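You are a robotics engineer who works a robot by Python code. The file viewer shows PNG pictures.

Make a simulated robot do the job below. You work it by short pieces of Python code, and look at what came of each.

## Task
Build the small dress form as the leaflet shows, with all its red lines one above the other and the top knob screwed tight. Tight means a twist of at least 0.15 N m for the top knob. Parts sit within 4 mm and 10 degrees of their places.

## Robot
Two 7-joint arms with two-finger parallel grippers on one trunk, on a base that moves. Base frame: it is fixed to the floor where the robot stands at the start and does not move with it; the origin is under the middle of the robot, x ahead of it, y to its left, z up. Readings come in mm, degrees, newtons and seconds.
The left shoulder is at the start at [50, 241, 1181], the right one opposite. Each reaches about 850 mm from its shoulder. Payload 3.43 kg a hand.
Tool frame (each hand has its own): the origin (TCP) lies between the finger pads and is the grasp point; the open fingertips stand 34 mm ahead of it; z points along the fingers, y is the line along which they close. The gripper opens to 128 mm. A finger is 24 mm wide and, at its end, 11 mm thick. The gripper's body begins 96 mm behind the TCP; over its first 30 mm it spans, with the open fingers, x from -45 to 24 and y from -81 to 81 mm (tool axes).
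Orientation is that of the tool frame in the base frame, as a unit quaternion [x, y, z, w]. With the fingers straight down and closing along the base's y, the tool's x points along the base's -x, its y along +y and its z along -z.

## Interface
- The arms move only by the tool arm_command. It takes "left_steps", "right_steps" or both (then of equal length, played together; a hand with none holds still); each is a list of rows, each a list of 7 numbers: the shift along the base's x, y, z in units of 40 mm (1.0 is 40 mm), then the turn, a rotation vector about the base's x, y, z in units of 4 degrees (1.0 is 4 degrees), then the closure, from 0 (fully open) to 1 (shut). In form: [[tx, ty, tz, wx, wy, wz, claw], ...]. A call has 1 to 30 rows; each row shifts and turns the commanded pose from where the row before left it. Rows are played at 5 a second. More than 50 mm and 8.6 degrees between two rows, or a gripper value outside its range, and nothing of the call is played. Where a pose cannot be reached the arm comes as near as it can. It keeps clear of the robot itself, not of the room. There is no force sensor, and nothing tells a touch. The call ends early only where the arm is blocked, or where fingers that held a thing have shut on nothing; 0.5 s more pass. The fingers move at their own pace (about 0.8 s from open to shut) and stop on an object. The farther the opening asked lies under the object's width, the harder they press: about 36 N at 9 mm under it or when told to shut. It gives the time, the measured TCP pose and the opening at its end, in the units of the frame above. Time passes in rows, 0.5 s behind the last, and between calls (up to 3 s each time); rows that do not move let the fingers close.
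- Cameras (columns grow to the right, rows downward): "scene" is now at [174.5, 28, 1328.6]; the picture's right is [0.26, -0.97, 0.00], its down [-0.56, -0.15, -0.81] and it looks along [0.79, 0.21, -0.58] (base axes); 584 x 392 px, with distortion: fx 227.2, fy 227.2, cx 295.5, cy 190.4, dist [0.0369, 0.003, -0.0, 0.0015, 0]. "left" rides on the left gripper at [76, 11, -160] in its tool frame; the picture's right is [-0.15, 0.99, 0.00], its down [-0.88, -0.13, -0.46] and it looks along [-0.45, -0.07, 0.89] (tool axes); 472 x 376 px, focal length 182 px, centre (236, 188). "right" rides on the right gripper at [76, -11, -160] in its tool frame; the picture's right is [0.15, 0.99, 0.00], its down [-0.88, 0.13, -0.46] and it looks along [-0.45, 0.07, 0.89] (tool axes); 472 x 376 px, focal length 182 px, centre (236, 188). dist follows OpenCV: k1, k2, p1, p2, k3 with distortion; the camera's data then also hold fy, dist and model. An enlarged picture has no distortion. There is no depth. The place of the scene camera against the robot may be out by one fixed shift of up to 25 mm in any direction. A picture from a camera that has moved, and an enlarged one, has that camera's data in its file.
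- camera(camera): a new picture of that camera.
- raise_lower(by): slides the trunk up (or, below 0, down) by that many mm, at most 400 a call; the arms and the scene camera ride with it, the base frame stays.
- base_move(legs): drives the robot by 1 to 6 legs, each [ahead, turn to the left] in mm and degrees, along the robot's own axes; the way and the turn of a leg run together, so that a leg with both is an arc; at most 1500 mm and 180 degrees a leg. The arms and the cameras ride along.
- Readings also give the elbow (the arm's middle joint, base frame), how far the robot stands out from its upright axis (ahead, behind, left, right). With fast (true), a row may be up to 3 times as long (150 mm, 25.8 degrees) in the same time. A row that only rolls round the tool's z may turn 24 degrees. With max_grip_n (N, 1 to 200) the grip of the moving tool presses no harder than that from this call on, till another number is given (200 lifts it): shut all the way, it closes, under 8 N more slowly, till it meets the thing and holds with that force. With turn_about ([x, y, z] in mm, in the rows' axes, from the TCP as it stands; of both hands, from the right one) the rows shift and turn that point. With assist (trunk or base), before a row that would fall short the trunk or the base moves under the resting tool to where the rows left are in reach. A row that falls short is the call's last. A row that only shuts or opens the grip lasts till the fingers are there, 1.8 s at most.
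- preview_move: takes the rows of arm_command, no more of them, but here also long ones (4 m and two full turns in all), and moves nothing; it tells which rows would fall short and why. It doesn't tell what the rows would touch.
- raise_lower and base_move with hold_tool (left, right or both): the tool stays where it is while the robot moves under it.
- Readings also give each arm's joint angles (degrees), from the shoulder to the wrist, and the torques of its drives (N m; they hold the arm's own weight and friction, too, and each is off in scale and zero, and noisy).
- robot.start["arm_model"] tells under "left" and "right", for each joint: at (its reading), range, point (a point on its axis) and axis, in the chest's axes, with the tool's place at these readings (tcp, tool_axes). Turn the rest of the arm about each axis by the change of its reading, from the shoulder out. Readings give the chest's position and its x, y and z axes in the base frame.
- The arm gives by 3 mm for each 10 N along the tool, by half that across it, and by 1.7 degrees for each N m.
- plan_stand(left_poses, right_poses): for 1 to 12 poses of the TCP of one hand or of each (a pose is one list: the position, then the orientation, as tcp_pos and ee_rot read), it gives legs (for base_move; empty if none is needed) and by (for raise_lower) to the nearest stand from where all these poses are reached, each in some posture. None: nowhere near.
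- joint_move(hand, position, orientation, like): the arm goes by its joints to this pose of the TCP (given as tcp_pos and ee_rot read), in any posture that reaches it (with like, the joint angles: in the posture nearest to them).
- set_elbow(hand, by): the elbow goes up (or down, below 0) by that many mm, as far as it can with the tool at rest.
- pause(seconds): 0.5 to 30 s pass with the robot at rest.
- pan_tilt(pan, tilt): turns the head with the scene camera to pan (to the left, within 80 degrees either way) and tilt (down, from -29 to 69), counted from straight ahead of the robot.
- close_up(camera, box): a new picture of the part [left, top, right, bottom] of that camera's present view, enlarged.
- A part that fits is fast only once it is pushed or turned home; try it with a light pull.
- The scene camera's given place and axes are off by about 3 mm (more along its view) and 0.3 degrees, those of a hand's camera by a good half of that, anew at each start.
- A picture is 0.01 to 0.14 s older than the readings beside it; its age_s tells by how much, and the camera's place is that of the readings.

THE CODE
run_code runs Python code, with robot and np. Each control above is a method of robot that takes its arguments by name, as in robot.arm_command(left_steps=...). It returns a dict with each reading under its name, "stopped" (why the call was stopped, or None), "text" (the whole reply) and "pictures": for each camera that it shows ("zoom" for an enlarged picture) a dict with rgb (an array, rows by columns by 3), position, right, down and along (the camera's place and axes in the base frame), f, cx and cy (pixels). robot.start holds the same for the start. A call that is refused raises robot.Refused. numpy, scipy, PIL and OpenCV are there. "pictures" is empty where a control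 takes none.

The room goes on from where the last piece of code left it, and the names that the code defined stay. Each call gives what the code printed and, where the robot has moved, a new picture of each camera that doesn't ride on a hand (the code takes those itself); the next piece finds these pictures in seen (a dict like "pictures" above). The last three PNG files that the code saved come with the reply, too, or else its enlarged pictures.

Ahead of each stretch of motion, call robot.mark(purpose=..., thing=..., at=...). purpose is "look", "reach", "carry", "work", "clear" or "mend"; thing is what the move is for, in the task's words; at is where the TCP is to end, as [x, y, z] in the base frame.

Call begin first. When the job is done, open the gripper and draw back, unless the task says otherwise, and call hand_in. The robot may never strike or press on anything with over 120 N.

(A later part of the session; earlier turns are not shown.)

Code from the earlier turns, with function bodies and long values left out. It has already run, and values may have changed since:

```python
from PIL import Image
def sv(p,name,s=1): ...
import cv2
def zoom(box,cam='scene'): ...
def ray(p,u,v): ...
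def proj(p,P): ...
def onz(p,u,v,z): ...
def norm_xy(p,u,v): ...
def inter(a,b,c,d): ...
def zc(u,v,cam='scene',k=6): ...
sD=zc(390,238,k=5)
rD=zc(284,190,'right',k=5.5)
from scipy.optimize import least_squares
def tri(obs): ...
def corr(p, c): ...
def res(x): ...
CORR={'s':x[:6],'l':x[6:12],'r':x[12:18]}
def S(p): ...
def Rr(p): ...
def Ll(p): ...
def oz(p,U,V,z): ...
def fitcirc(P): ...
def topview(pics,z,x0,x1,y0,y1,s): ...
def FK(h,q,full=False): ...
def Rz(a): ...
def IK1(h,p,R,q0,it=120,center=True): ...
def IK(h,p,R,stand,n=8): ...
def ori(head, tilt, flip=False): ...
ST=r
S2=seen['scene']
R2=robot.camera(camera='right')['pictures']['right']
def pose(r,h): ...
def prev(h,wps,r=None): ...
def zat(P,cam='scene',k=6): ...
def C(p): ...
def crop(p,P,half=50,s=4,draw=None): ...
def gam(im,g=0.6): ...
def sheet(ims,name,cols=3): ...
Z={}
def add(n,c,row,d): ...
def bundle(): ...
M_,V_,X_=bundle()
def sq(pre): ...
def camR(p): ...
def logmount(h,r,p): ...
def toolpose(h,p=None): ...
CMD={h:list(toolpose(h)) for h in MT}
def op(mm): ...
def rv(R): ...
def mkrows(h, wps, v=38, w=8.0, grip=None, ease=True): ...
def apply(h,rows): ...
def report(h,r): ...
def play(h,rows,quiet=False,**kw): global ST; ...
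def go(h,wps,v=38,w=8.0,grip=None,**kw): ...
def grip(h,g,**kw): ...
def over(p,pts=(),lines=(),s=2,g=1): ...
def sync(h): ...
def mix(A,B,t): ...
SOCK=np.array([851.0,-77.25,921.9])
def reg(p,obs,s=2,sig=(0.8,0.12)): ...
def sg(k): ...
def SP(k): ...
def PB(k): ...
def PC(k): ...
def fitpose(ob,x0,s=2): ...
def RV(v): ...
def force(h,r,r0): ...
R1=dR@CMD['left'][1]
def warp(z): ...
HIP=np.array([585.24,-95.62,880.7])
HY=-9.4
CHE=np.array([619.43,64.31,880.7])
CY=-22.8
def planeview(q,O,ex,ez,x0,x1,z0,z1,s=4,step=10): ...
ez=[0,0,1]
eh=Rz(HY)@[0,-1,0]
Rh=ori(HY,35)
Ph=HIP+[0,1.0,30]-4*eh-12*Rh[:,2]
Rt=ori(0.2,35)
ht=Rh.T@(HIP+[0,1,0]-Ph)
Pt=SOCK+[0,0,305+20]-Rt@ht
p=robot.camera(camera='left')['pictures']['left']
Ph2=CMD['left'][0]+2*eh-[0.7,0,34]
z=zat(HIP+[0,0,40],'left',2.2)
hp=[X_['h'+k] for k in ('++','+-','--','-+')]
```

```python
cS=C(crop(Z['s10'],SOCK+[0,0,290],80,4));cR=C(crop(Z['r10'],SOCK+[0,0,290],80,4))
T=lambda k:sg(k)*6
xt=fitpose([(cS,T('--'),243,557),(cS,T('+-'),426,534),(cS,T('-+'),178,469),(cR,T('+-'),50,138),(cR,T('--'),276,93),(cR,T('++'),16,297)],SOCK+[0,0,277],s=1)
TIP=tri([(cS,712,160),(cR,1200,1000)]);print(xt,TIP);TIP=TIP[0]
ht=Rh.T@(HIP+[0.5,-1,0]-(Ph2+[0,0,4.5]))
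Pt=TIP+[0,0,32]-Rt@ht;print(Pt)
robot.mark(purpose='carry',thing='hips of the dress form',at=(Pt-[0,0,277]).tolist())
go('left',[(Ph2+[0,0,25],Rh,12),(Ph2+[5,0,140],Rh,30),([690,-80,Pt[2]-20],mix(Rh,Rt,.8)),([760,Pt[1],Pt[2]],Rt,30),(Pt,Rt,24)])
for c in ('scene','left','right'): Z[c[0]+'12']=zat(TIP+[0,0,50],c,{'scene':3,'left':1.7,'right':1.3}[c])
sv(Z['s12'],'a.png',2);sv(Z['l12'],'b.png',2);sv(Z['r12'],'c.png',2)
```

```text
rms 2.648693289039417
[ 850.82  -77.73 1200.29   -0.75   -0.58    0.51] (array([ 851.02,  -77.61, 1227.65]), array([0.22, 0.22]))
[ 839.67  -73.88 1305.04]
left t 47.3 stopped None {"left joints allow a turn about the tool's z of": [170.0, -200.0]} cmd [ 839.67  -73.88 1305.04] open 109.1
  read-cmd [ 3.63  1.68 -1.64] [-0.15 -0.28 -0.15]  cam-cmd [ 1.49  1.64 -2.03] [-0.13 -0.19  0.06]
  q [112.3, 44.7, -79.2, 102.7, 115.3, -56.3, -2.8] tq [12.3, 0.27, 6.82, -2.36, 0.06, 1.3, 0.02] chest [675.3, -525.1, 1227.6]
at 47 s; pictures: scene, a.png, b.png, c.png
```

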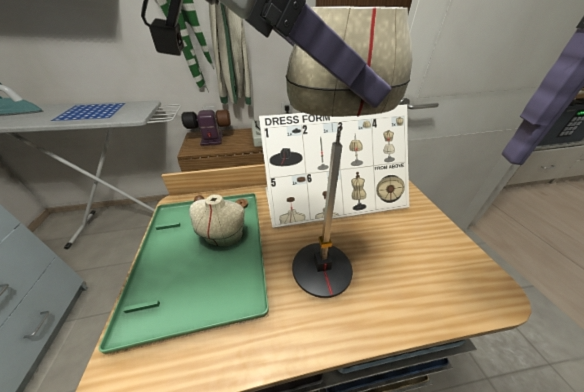

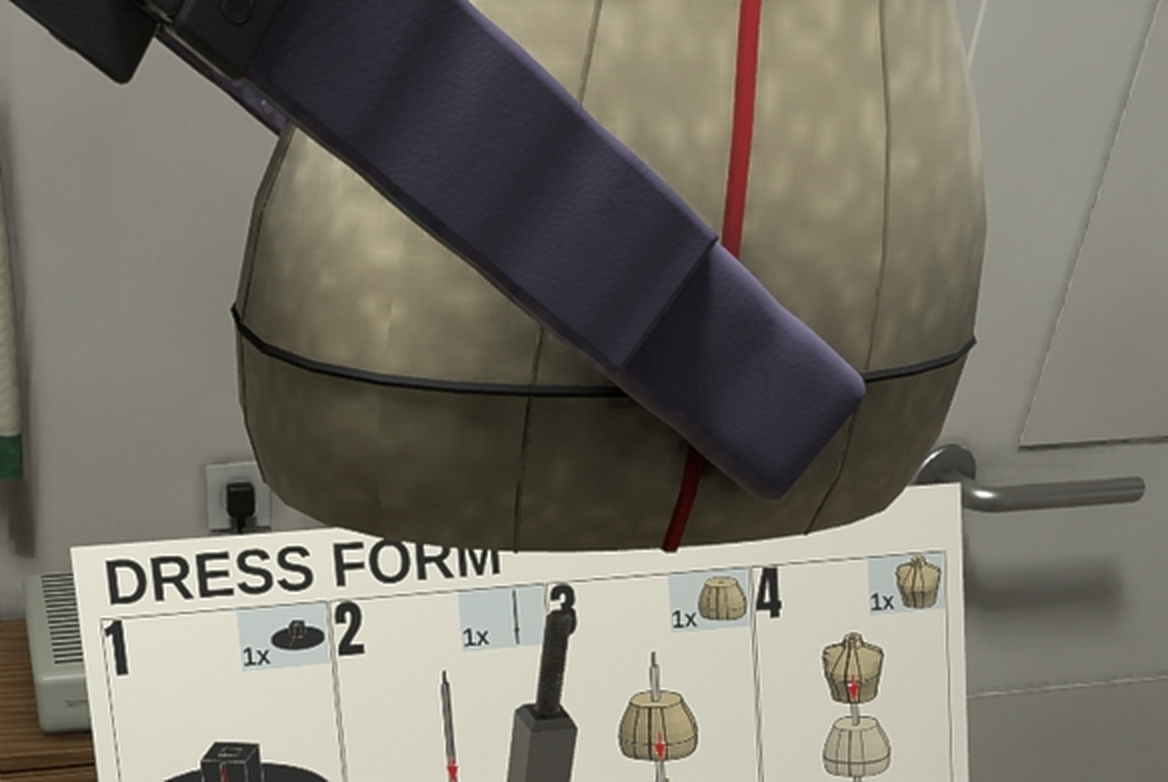

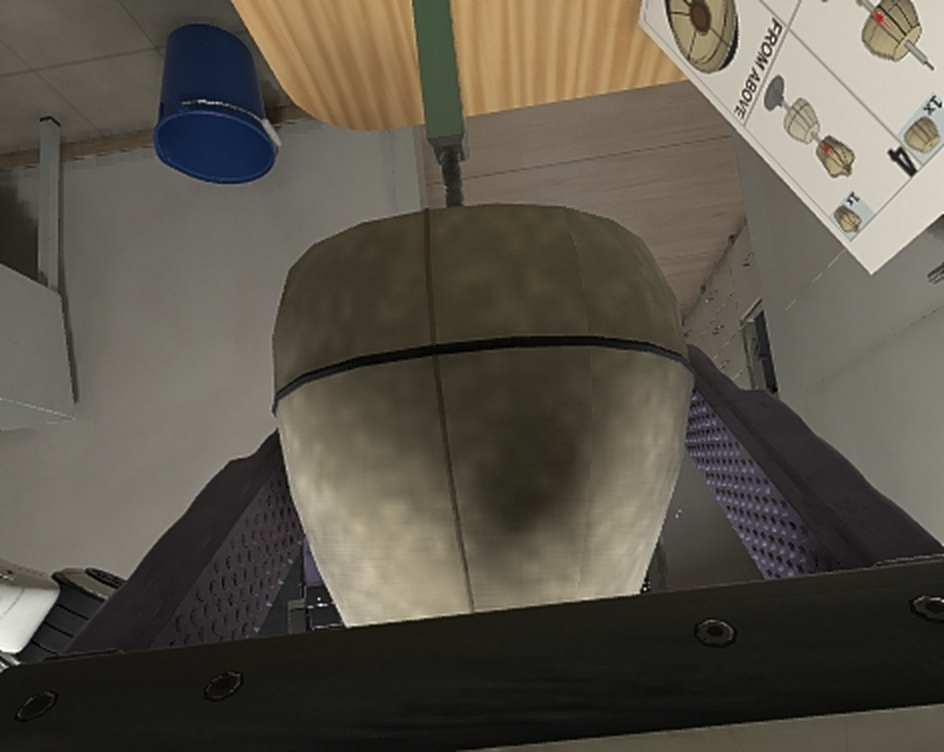

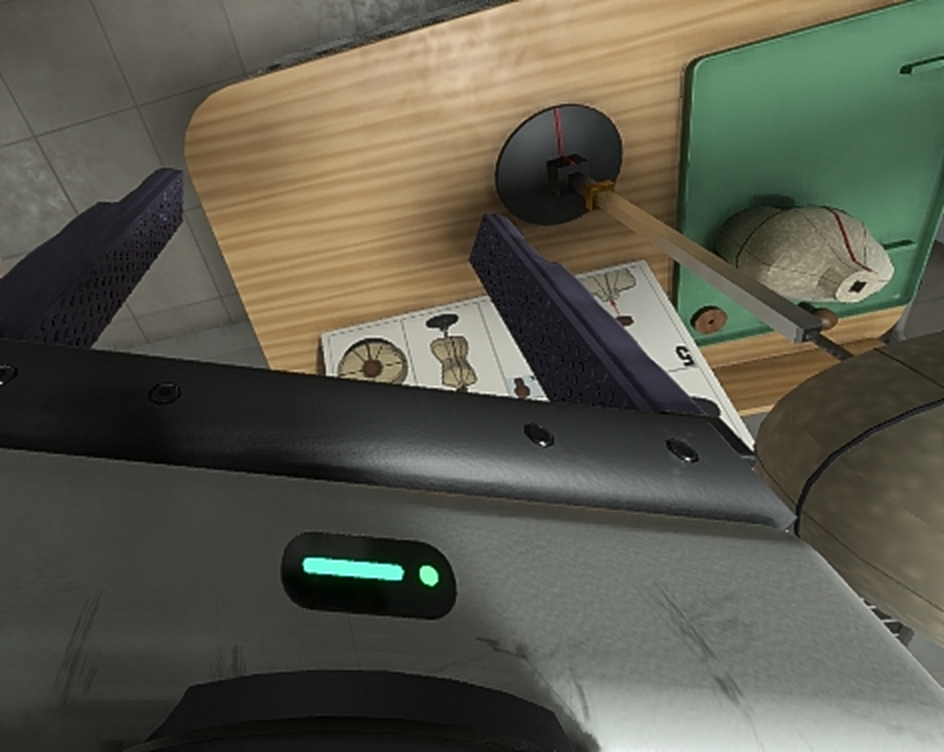

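```python
def svg(p,name,s=2,g=0.7):
    Image.fromarray(cv2.resize(gam(p['rgb'],g),None,fx=s,fy=s,interpolation=cv2.INTER_CUBIC)).save(name)
svg(Z['s','hipW'],'a.png');svg(Z['l','hipW'],'b.png')
Z['s12b']=zat(TIP+[0,0,90],'scene',3);svg(Z['s12b'],'c.png')
```

```text
at 47 s; pictures: a.png, b.png, c.png
```

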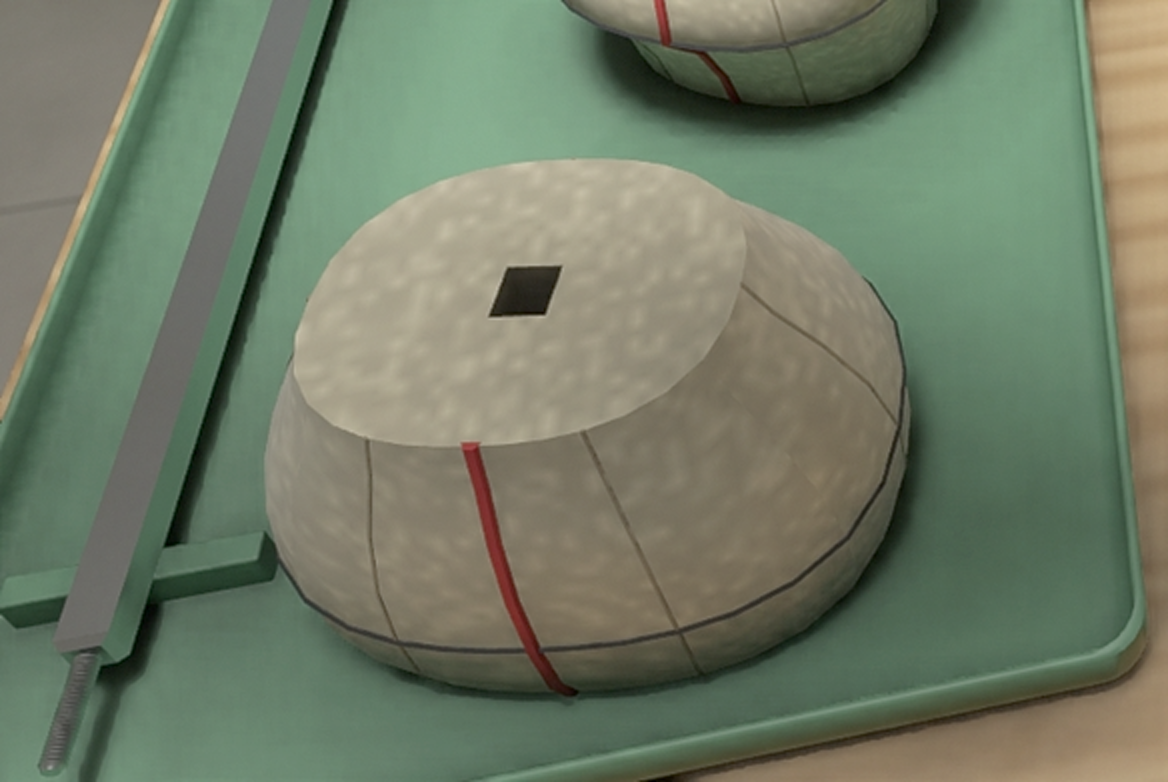

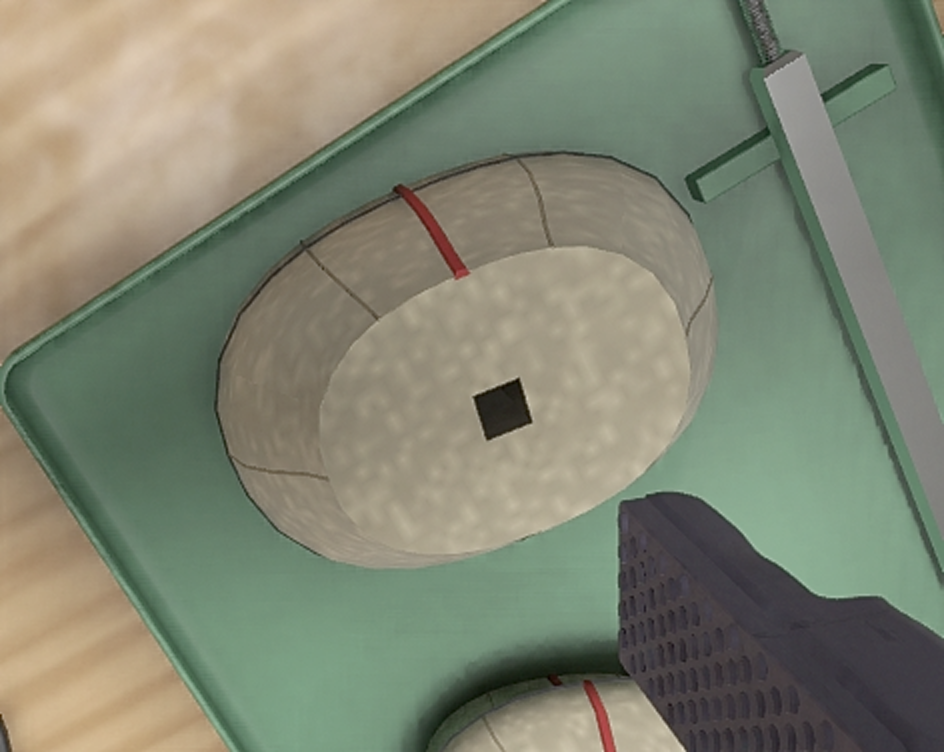

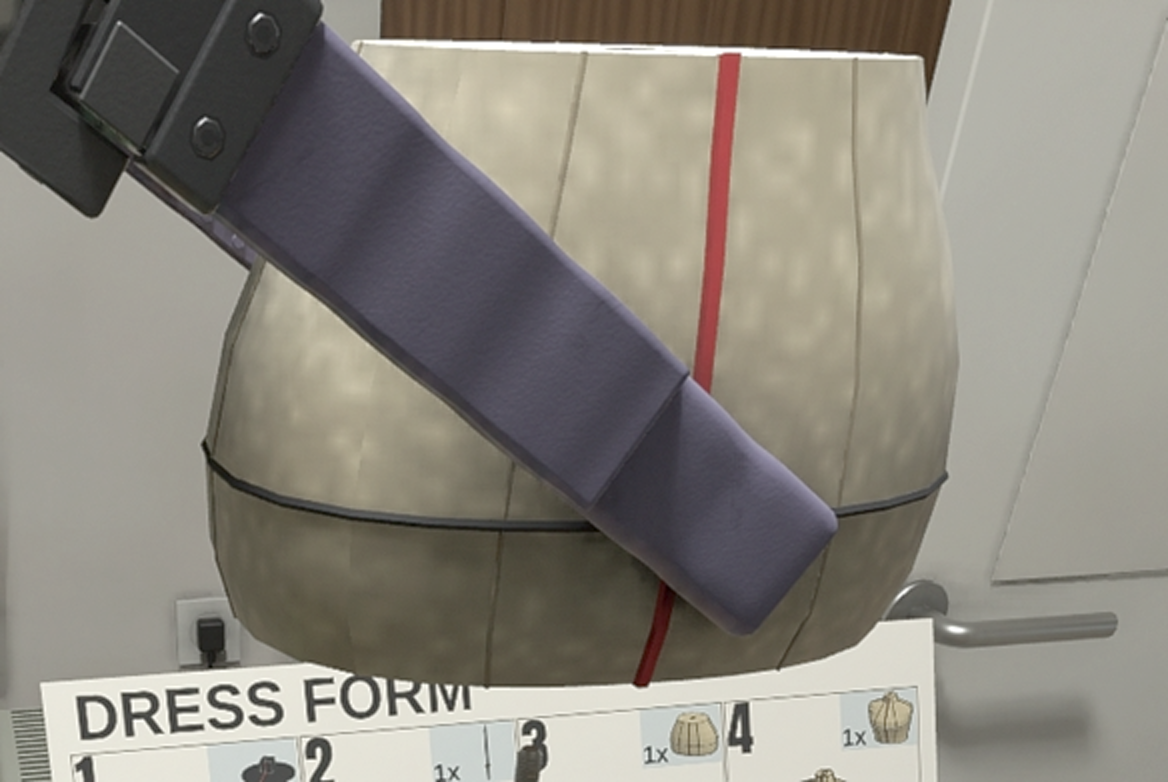

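```python
svg(Z['l10'],'a.png')
Z['l12b']=zat(TIP+[0,0,28],'left',2.2);svg(Z['l12b'],'b.png')
Z['r12b']=zat(TIP+[25,0,30],'right',3);svg(Z['r12b'],'c.png')
```

```text
at 47 s; pictures: a.png, b.png, c.png
```

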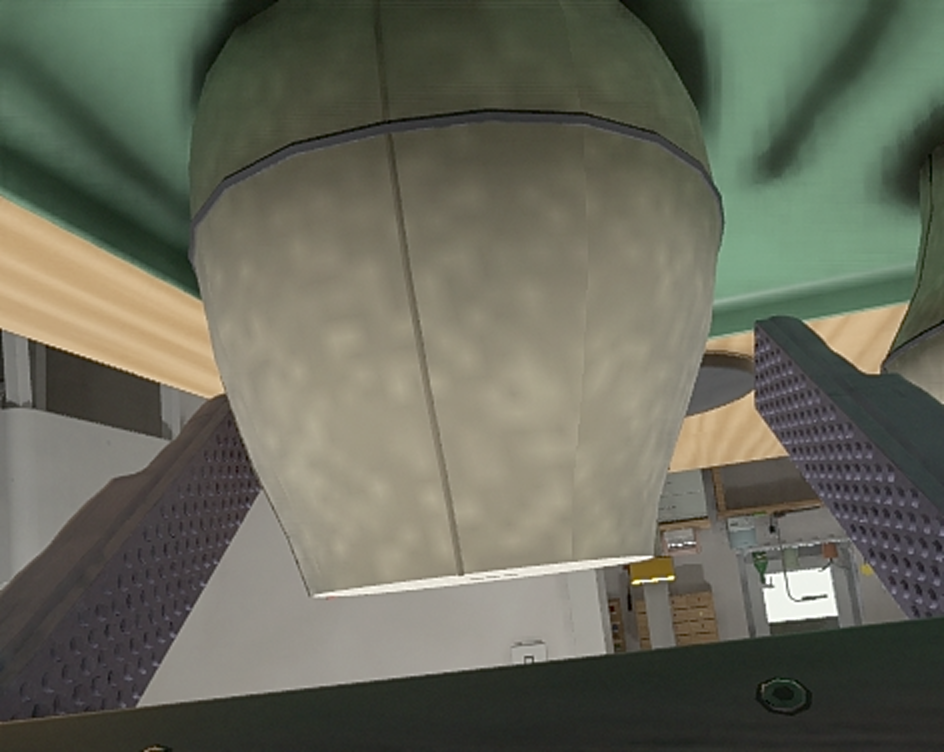

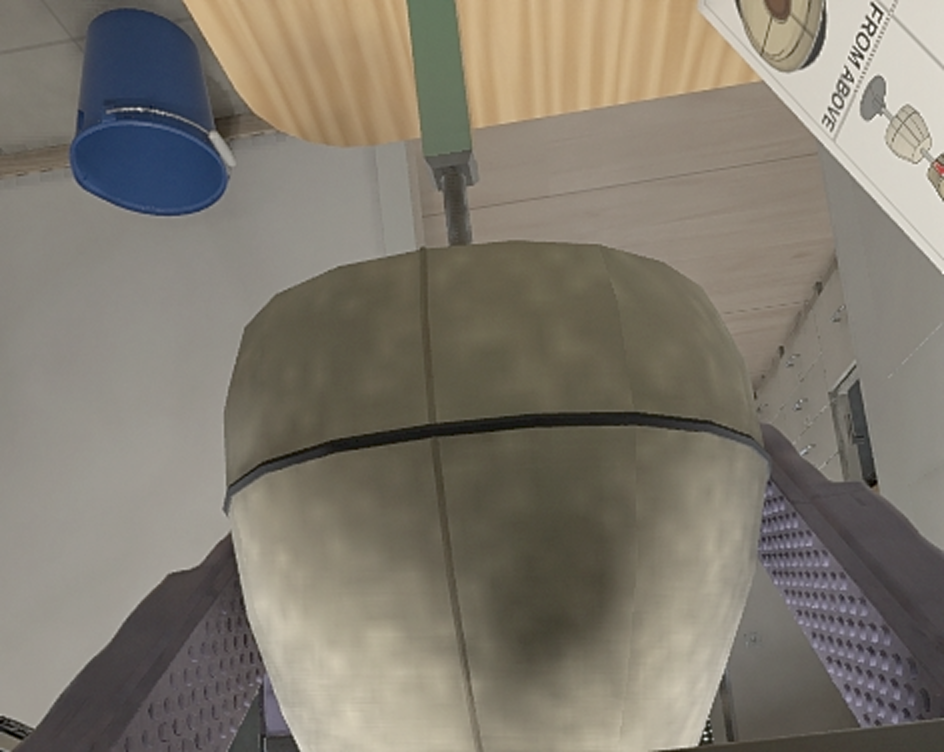

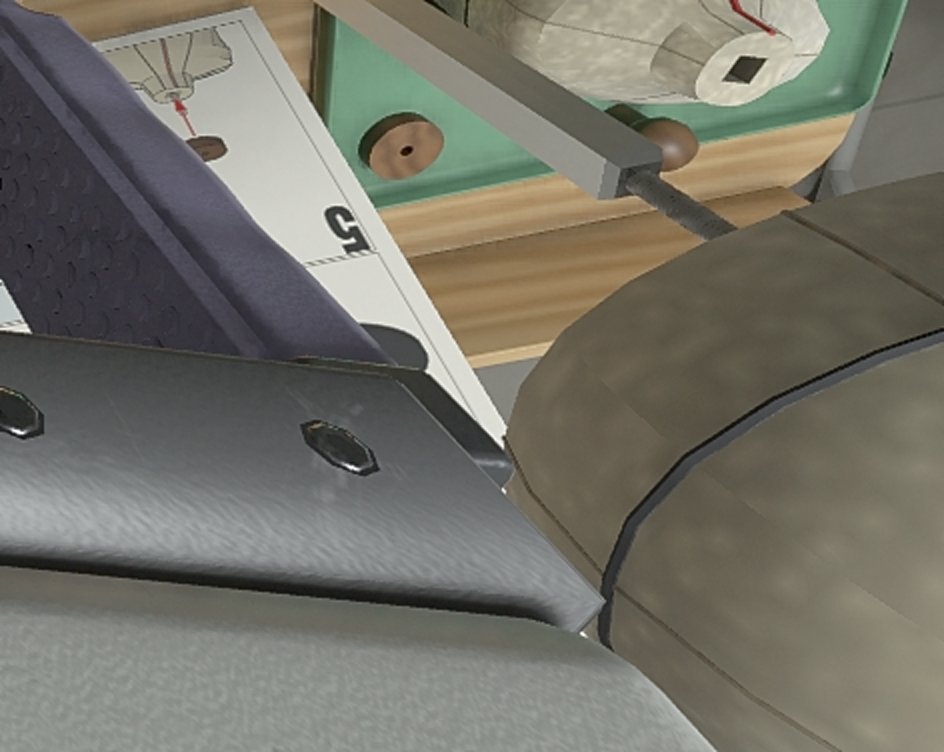

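```python
def fitbody(views,shape0,poses0,H,fixed):
    # views: (pose idx, camera, {feature:(U,V)}); features: S+t P-b R0 ...
    names=list(shape0)
    def pt(k,sh):
        lv=k[-1];z={'t':H,'0':0}.get(lv,sh.get('z'+lv));s=1 if '+' in k else -1
        if k[0]=='S': return np.array([s*sh['a'+lv],sh.get('o'+lv,0),z])
        if k[0]=='P': return np.array([s*sh['p'+lv],-sh['q'+lv],z])
        return np.array([0,-sh['f'+lv],z])
    n=len(names)
    def res(x,show=False):
        sh=dict(zip(names,x[:n]));ps=x[n:].reshape(-1,6);r=[]
        for i,q,d in views:
            for k,(U,V) in d.items():
                e=proj(q,ps[i][:3]+RV(ps[i][3:])@pt(k,sh))[0]-[U/2,V/2];r+=list(e)
                if show and np.abs(e).max()>1.5: print('  ',i,q.get('cam'),k,e)
        for i in fixed: r+=list((ps[i]-poses0[i])/[.1,.1,.1,.02,.02,.2])
        r+=list((x[:n]-list(shape0.values()))/30)
        return np.array(r)
    sol=least_squares(res,np.r_[list(shape0.values()),np.ravel(poses0)],loss='soft_l1');res(sol.x,True)
    cov=np.linalg.inv(sol.jac.T@sol.jac)
    print('rms',np.sqrt(np.mean(sol.fun**2)),{k:round(float(v),1) for k,v in zip(names,sol.x)},'sd',np.sqrt(np.diag(cov))[-6:])
    return dict(zip(names,sol.x[:n])),sol.x[n:].reshape(-1,6)
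PTOP=np.array([850.9,-77.7,1200.0])
TP=lambda k:PTOP+sg(k)*6
qs,cs=reg(Z['s12'],[(TP('--'),(532,734)),(TP('+-'),(578,728)),(TP('-+'),(514,712))])
ql,cl=reg(Z['l12b'],[(TP('--'),(424,157)),(TP('-+'),(471,150))])
qr,cr=reg(Z['r12b'],[(TP('+-'),(606,160)),(TP('--'),(662,148)),(TP('++'),(598,199))])
VA=[(0,C(Z['s','hipW']),{'P-t':(367,439),'Rt':(470,444),'P+t':(584,432),'S+t':(744,287),'P-b':(398,642),'P+b':(680,630),'S+b':(897,425)}),
(0,C(Z['l','hipW']),{'P-t':(552,246),'Rt':(462,275),'P+t':(380,319),'S+t':(329,479),'S-t':(686,337),'S+b':(230,456),'S-b':(712,279),'P+b':(305,245),'P-b':(518,157)}),
(0,corr(sD,M_['s0']),{'S-t':(636,339),'S-b':(547,640),'Rt':(845,237)}),
(0,corr(rD,M_['r']),{'P-t':(420,379),'P+t':(337,546),'Rt':(366,464),'P-b':(328,206),'P+b':(232,428),'S-b':(582,105)})]
VB=[(1,corr(C(Z['s12b']),cs),{'P-t':(586,52),'Rt':(731,54),'P+t':(856,58),'P-b':(501,526),'P-0':(487,686),'R0':(641,686),'P+0':(778,668),'S-b':(213,467)}),
(1,ql,{'S-0':(423,249),'S-b':(433,430)}),(1,qr,{'P+0':(783,212),'S+0':(505,439),'S+b':(609,582)})]
sh0=dict(at=50,ab=75,a0=68,ob=0,o0=0,pt=22,qt=33,pb=33,qb=46,p0=30,q0=43,ft=37,f0=47,zb=30)
shH,ps=fitbody(VA+VB,sh0,[np.r_[HIP,0,0,HY],np.r_[TIP+[0,0,30],0,0,0]],95.3,[0])
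print(ps,ps[1][:3]-TIP)
```

```text
reg s [-0.04  0.03  0.02 -0.   -0.    0.01] 1.1
reg l [-0.66 -0.55 -0.45  0.06 -0.05 -0.03] 1.6
reg r [-0.83 -0.29  0.77  0.04 -0.16 -0.01] 2.6
   0 s S+t [-1.14 -1.51]
   0 l S-b [-5.03 -8.06]
   0 l P+b [0.01 2.87]
   0 None P+t [0.11 1.51]
   1 s S-b [-0.48 -1.74]
   1 l S-b [ 0.04 -2.5 ]
rms 1.1810531425715183 {'at': 49.3, 'ab': 75.0, 'a0': 69.9, 'ob': -0.0, 'o0': 0.0, 'pt': 23.0, 'qt': 34.6, 'pb': 32.5, 'qb': 48.1, 'p0': 30.3, 'q0': 45.1, 'ft': 37.1, 'f0': 48.4, 'zb': 30.0} sd [0.37 0.48 0.24 0.35 0.24 0.32]
[[ 585.18  -95.61  880.67    0.     -0.     -9.45]
 [ 851.57  -76.57 1260.47    1.1     1.08    0.51]] [ 0.54  1.04 32.81]
at 47 s; pictures: none, as the robot has not moved
```

```python
def correct(h,b,dr,dp):
    dR=RV(dr);return b+dR@(CMD[h][0]-b)+dp,dR@CMD[h][1]
def down(h,steps,r0,lim=4,v=8):
    for d in steps:
        go(h,[(CMD[h][0]-[0,0,d],CMD[h][1])],v=v,quiet=True)
        f=force(h,ST,r0);print(CMD[h][0],pose(ST,h)[0]-CMD[h][0],toolpose(h)[0]-CMD[h][0],'F',f,ST[h+'_joint torques'])
        if f[2]<-lim or ST['stopped']: return False
    return True
P1,R1=correct('left',ps[1][:3],[-1.0,-1.08,-0.3],[-0.6,-1.1,0])
go('left',[(P1-[0,0,12],R1,8),(P1-[0,0,28],R1,10)]);r0=ST
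Z['s13']=zat(TIP+[0,0,25],'scene',2.2);Z['l13']=zat(TIP+[0,0,0],'left',2.2)
sheet([planeview(C(Z['s13']),PTOP,[.91,-.41,0],ez,-70,70,-50,140,4),planeview(C(Z['l13']),PTOP,[0,-1,0],ez,-70,70,-50,140,4)],'a.png',2)
down('left',[12,18,10,14],r0,v=7)
```

```text
left t 48.6 stopped None {"left joints allow a turn about the tool's z of": [170.0, -210.0]} cmd [ 838.25  -74.14 1276.75] open 109.1
  read-cmd [ 1.45  0.64 -2.15] [0.18 0.03 0.19]  cam-cmd [ 0.25 -0.84 -1.05] [ 0.11 -0.08  0.31]
  q [108.7, 47.2, -79.9, 106.8, 113.1, -52.5, -2.5] tq [11.98, 0.32, 6.85, -1.96, 0.07, 1.26, 0.03] chest [675.2, -525.1, 1227.6]
[ 838.25  -74.14 1264.75] [ 2.55  0.84 -0.45] [ 1.03 -0.06 -0.6 ] F [-0.    0.36 -0.34] [12.02, 0.6, 6.46, -2.07, 0.07, 1.23, -0.03]
[ 838.25  -74.14 1246.75] [ 2.25  0.54 -1.85] [ 1.87  1.59 -0.89] F [-0.55  0.46 -0.04] [12.0, 0.85, 6.63, -2.18, 0.06, 1.22, 0.01]
[ 838.25  -74.14 1236.75] [ 1.35  0.44 -2.15] [ 1.89 -0.63 -0.23] F [-0.79 -0.54  0.49] [12.41, 0.39, 6.97, -1.79, 0.17, 1.25, -0.08]
[ 838.25  -74.14 1222.75] [ 2.55  1.34 -2.95] [ 1.38  0.7  -1.03] F [ 0.73  0.29 -0.82] [12.12, -0.46, 6.53, -2.21, 0.01, 1.11, 0.03]
at 52 s; pictures: scene, a.png
```

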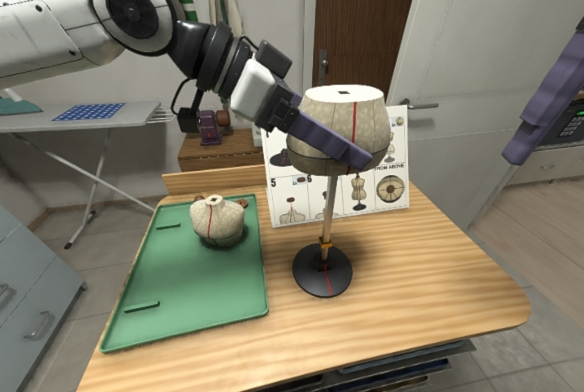

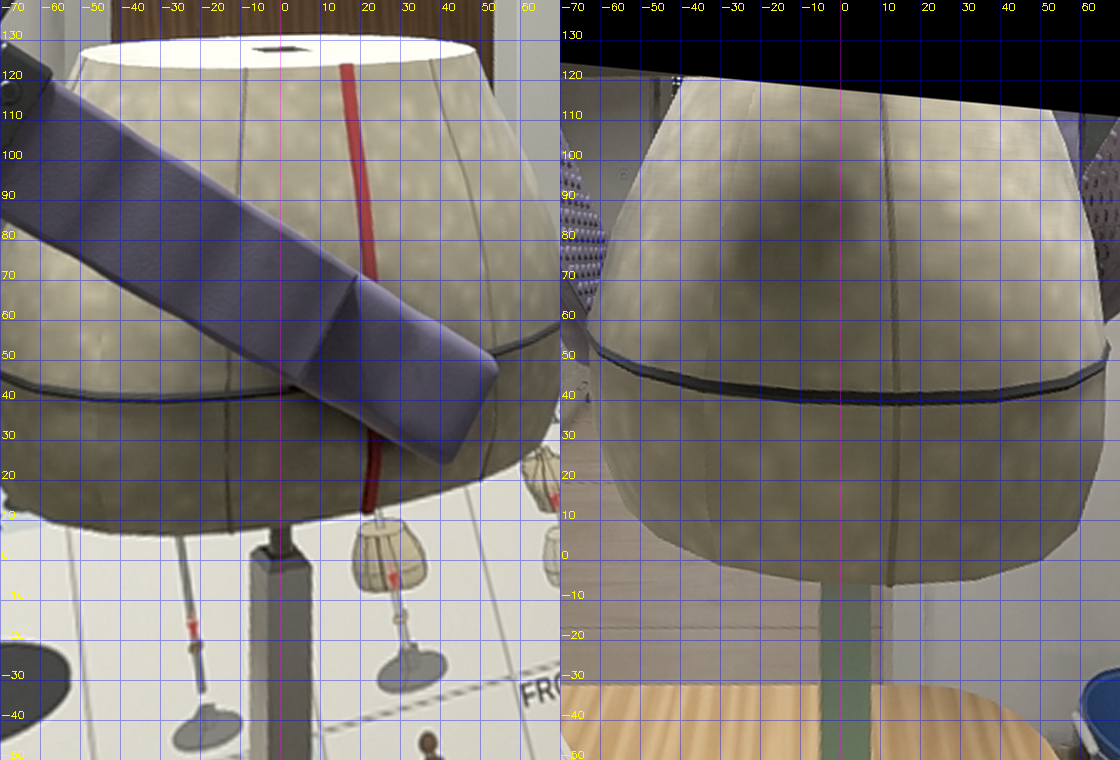

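```python
ok=down('left',[80,108],r0,lim=6,v=15)
if ok:
    r0=ST;down('left',[10,2.5,2.5],r0,lim=4,v=4)
Z['s14']=zat(SOCK+[0,0,110],'scene',2.5);svg(Z['s14'],'a.png')
Z['l14']=zat(SOCK+[0,0,60],'left',1.6);svg(Z['l14'],'b.png')
hp=[np.array([851,-77.4,981.6+95.3])+sg(k)*6.4 for k in ('++','+-','--','-+')]+[[851+49.3,-77.4,1076.9],[851-49.3,-77.4,1076.9],[851,-77.4-37.1,1076.9]]
sheet([over(zat([851,-77,1077],c,4),hp,s=1.3) for c in ('scene','right')],'c.png',2)
```

```text
[ 838.25  -74.14 1142.75] [ 1.65 -0.06 -2.15] [ 0.94 -0.37 -1.47] F [-0.7  -1.26  0.55] [11.66, 0.49, 7.02, -1.23, 0.21, 1.32, -0.05]
[ 838.25  -74.14 1034.75] [ 2.35  0.74 -1.85] [ 2.02 -0.94 -1.52] F [-9.53 -5.35  5.97] [12.38, 1.8, 7.43, 1.25, 0.0, 1.17, 0.08]
[ 838.25  -74.14 1024.75] [ 1.15 -0.26  0.35] [ 1.3  -0.13  1.37] F [ 1.11  0.16 -3.73] [10.22, 1.91, 5.99, 0.9, 0.08, 0.65, -0.04]
[ 838.25  -74.14 1022.25] [ 1.25 -0.46  2.75] [ 1.6  -0.08  3.1 ] F [ 4.15  0.88 -9.86] [8.22, 1.25, 3.62, 0.27, -0.05, -0.15, -0.11]
at 57 s; pictures: scene, a.png, b.png, c.png
```

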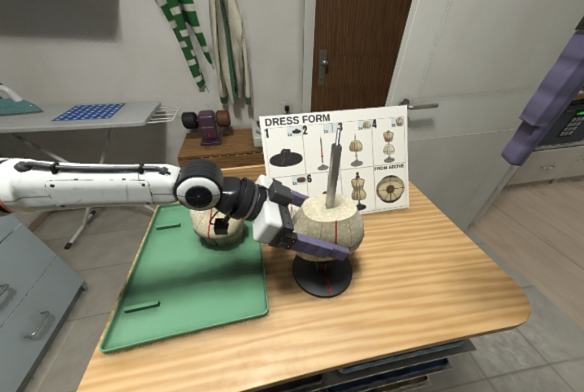

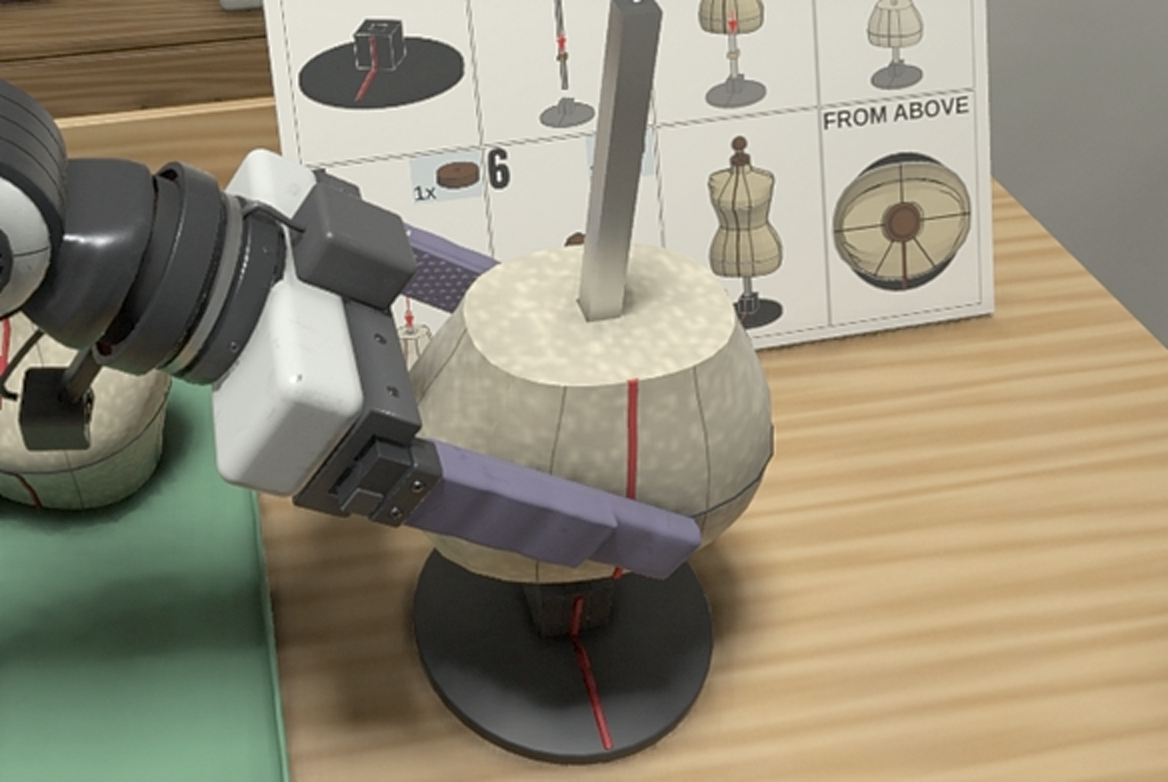

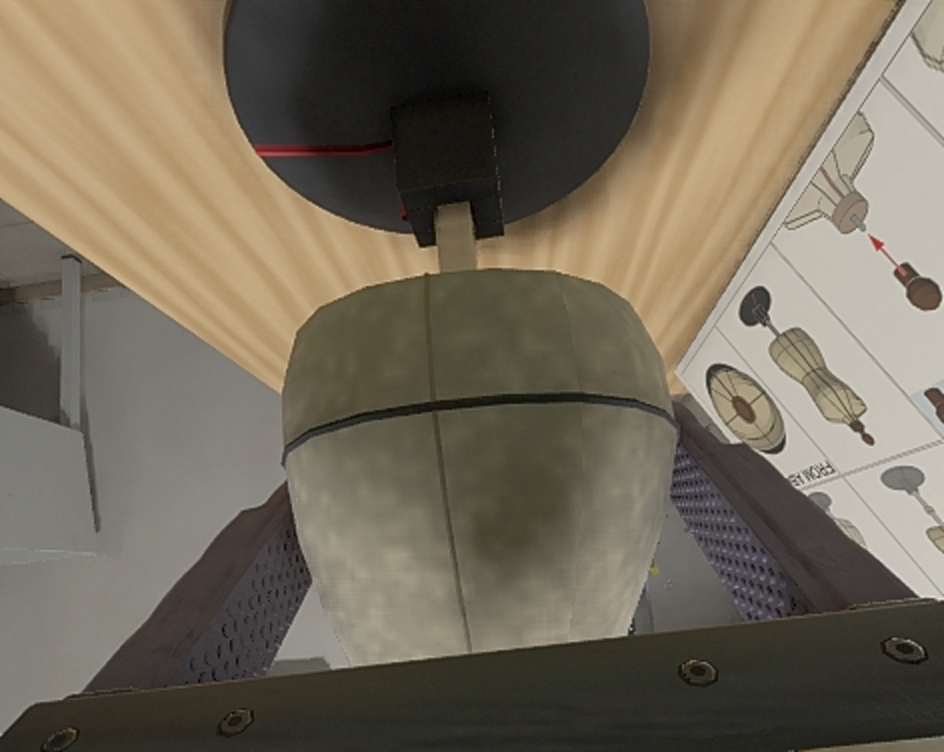

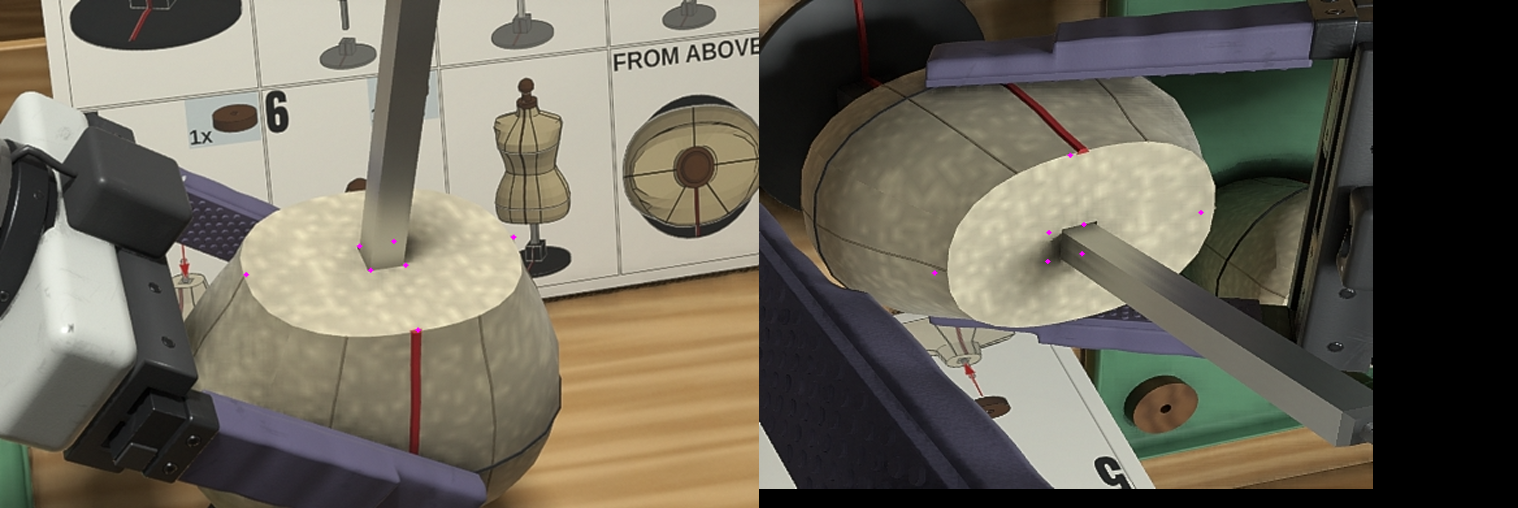

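```python
robot.mark(purpose='clear',thing='hips of the dress form',at=[730,-74,1085])
go('left',[(CMD['left'][0]+[0,0,3.5],R1)],quiet=True)
grip('left',0.)
def quad(q,uvs,z,s=2):
    a,b,c,d=[onz(q,U/s,V/s,z) for U,V in uvs];ex=(a+b-c-d)/2;ey=(a+d-b-c)/2   # ++ +- -- -+
    return (a+b+c+d)/4,np.linalg.norm(ex).round(2),np.linalg.norm(ey).round(2),np.degrees([np.arctan2(ex[1],ex[0]),np.arctan2(-ey[0],ey[1])])
print(quad(qr,[(722,79),(738,56),(767,58),(752,82)],1005.8),oz(qr,406,150,890.1))
sheet([over(zat([851,-77,1077],c,4),hp,s=1.3) for c in ('scene','right')],'a.png',2)
Z['r15n']=zat([619,72,1005],'right');c_=crop(Z['r15n'],[619,72,1005],66,4);Image.fromarray(gam(c_['rgb'])).save('b.png')
print(Z['r15n']['position'],Z['r15n']['along']*100,R2['along']*100,Z['r12b']['position'],Z['r12b']['along']*100)
```

```text
left t 58.5 stopped None {"left joints allow a turn about the tool's z of": [160.0, -180.0]} cmd [ 838.25  -74.14 1025.75] open 127.9
  read-cmd [ 3.55  0.94 -2.55] [ 0.03 -0.23 -0.02]  cam-cmd [ 0.72 -0.48 -2.39] [ 0.14 -0.27  0.25]
  q [83.2, 51.0, -96.4, 114.9, 85.5, -25.0, -4.0] tq [11.23, 0.75, 6.57, 0.7, 0.0, 0.97, 0.08] chest [676.1, -524.7, 1229.9]
(array([ 621.49,   71.67, 1005.8 ]), np.float64(13.23), np.float64(11.58), array([-20.64, -19.02])) [670.61 182.79 890.1 ]
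[1057.9 -289.4 1412.6] [ 11.97  44.05 -88.97] [ 11.99  44.14 -88.92] [1058.2 -290.5 1412.5] [ 11.89  44.07 -88.98]
at 59 s; pictures: scene, a.png, b.png
```

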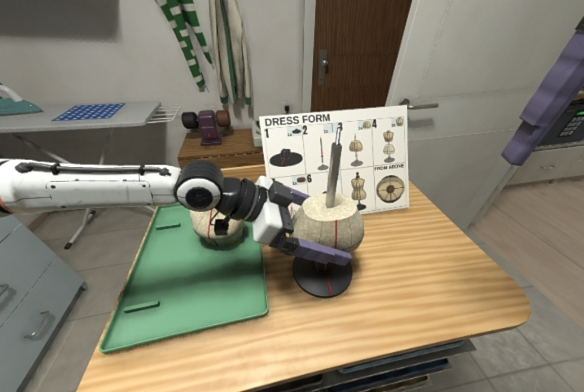

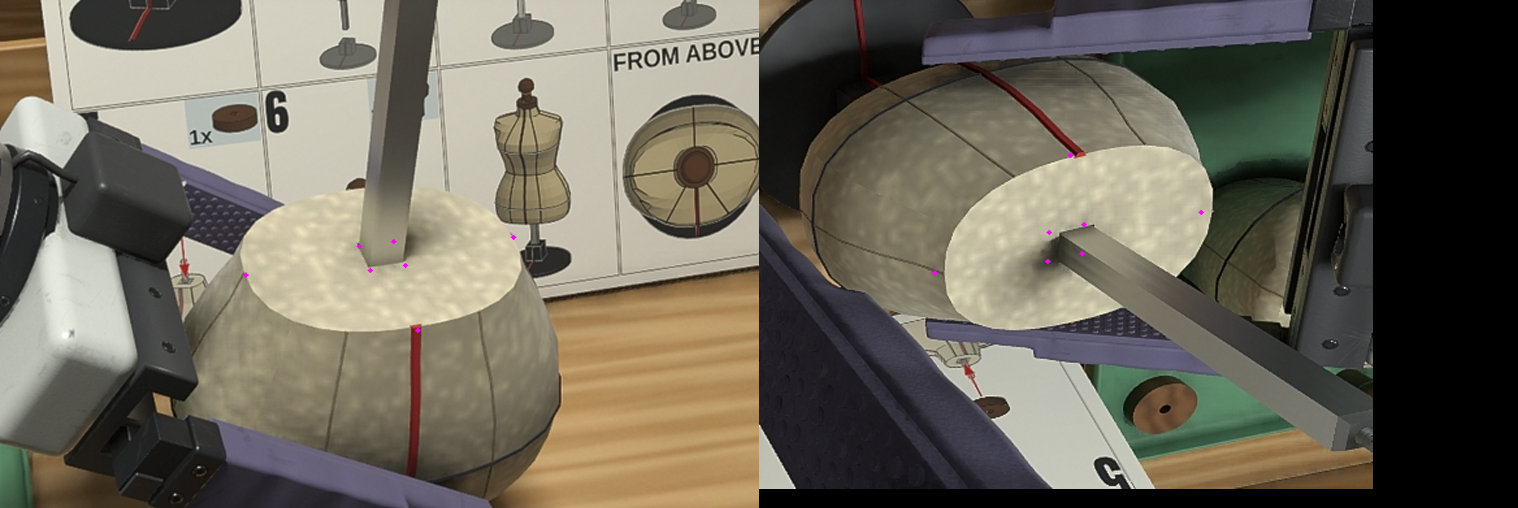

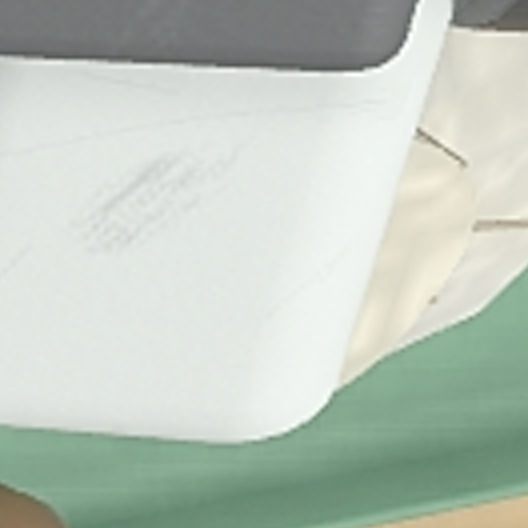

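```python
FROZEN={'s':S2,'r':R2}
def C(p):
    if p['cam'] in FROZEN:
        p=dict(p);p.update({k:FROZEN[p['cam']][k] for k in ('position','right','down','along')})
    return corr(p,CORR[p['cam']])
CHE0,CY0=CHE.copy(),CY
CHE=np.array([621.5,71.7,880.7]);CY=-21.5;ec=Rz(CY)@[0,-1,0]
Rc=ori(CY,35);Pc=CHE+[-1,0,59+4]+6*ec-12*Rc[:,2];print(Pc)
print(prev('left',[([725,-74,1078],R1),(Pc+[0,0,120],Rc),(Pc,Rc),(Pc+[0,0,200],Rc),([720,-60,1330],Rt),([841,-83,1330],Rt),([841,-83,1145],Rt)]))
robot.mark(purpose='reach',thing='chest of the dress form',at=Pc.tolist())
go('left',[([725,-74,1078],R1,28),(Pc+[8,-10,122],Rc),(Pc+[0,0,95],Rc,28),(Pc+[0,0,38],Rc,22)])
Z['l16']=zat(CHE+[0,0,55],'left',1.8)
Image.fromarray(planeview(C(Z['l16']),CHE,ec,ez,-100,100,-30,150,5)).save('a.png')
Z['s16']=zat(CHE+[0,0,125]);Z['r16']=zat(CHE+[0,0,125],'right')
c16=[crop(Z[k],CHE+[0,0,125],66,4) for k in ('s16','r16')];sheet([gam(c['rgb']) for c in c16],'b.png',2)
Z['s16t']=zat(PTOP+[0,0,12]);Z['r16t']=zat(PTOP+[0,0,12],'right')
t16=[crop(Z[k],PTOP+[0,0,12],85,4) for k in ('s16t','r16t')];sheet([gam(c['rgb']) for c in t16],'c.png',2)
```

```text
[609.16  69.72 950.58]
every row is in reach
left t 61.9 stopped None {"left joints allow a turn about the tool's z of": [80.0, -270.0]} cmd [609.16  69.72 988.58] open 127.9
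  read-cmd [ 4.04  0.88 -2.48] [-0.09  0.11 -0.25]  cam-cmd [ 0.76  2.11 -1.21] [-0.05 -0.04 -0.23]
  q [73.5, 58.9, -84.0, 64.2, 142.1, -78.1, -95.1] tq [12.99, 3.79, 5.52, 0.88, 0.83, 0.11, 0.0] chest [676.2, -524.6, 1229.2]
at 62 s; pictures: scene, a.png, b.png, c.png
```

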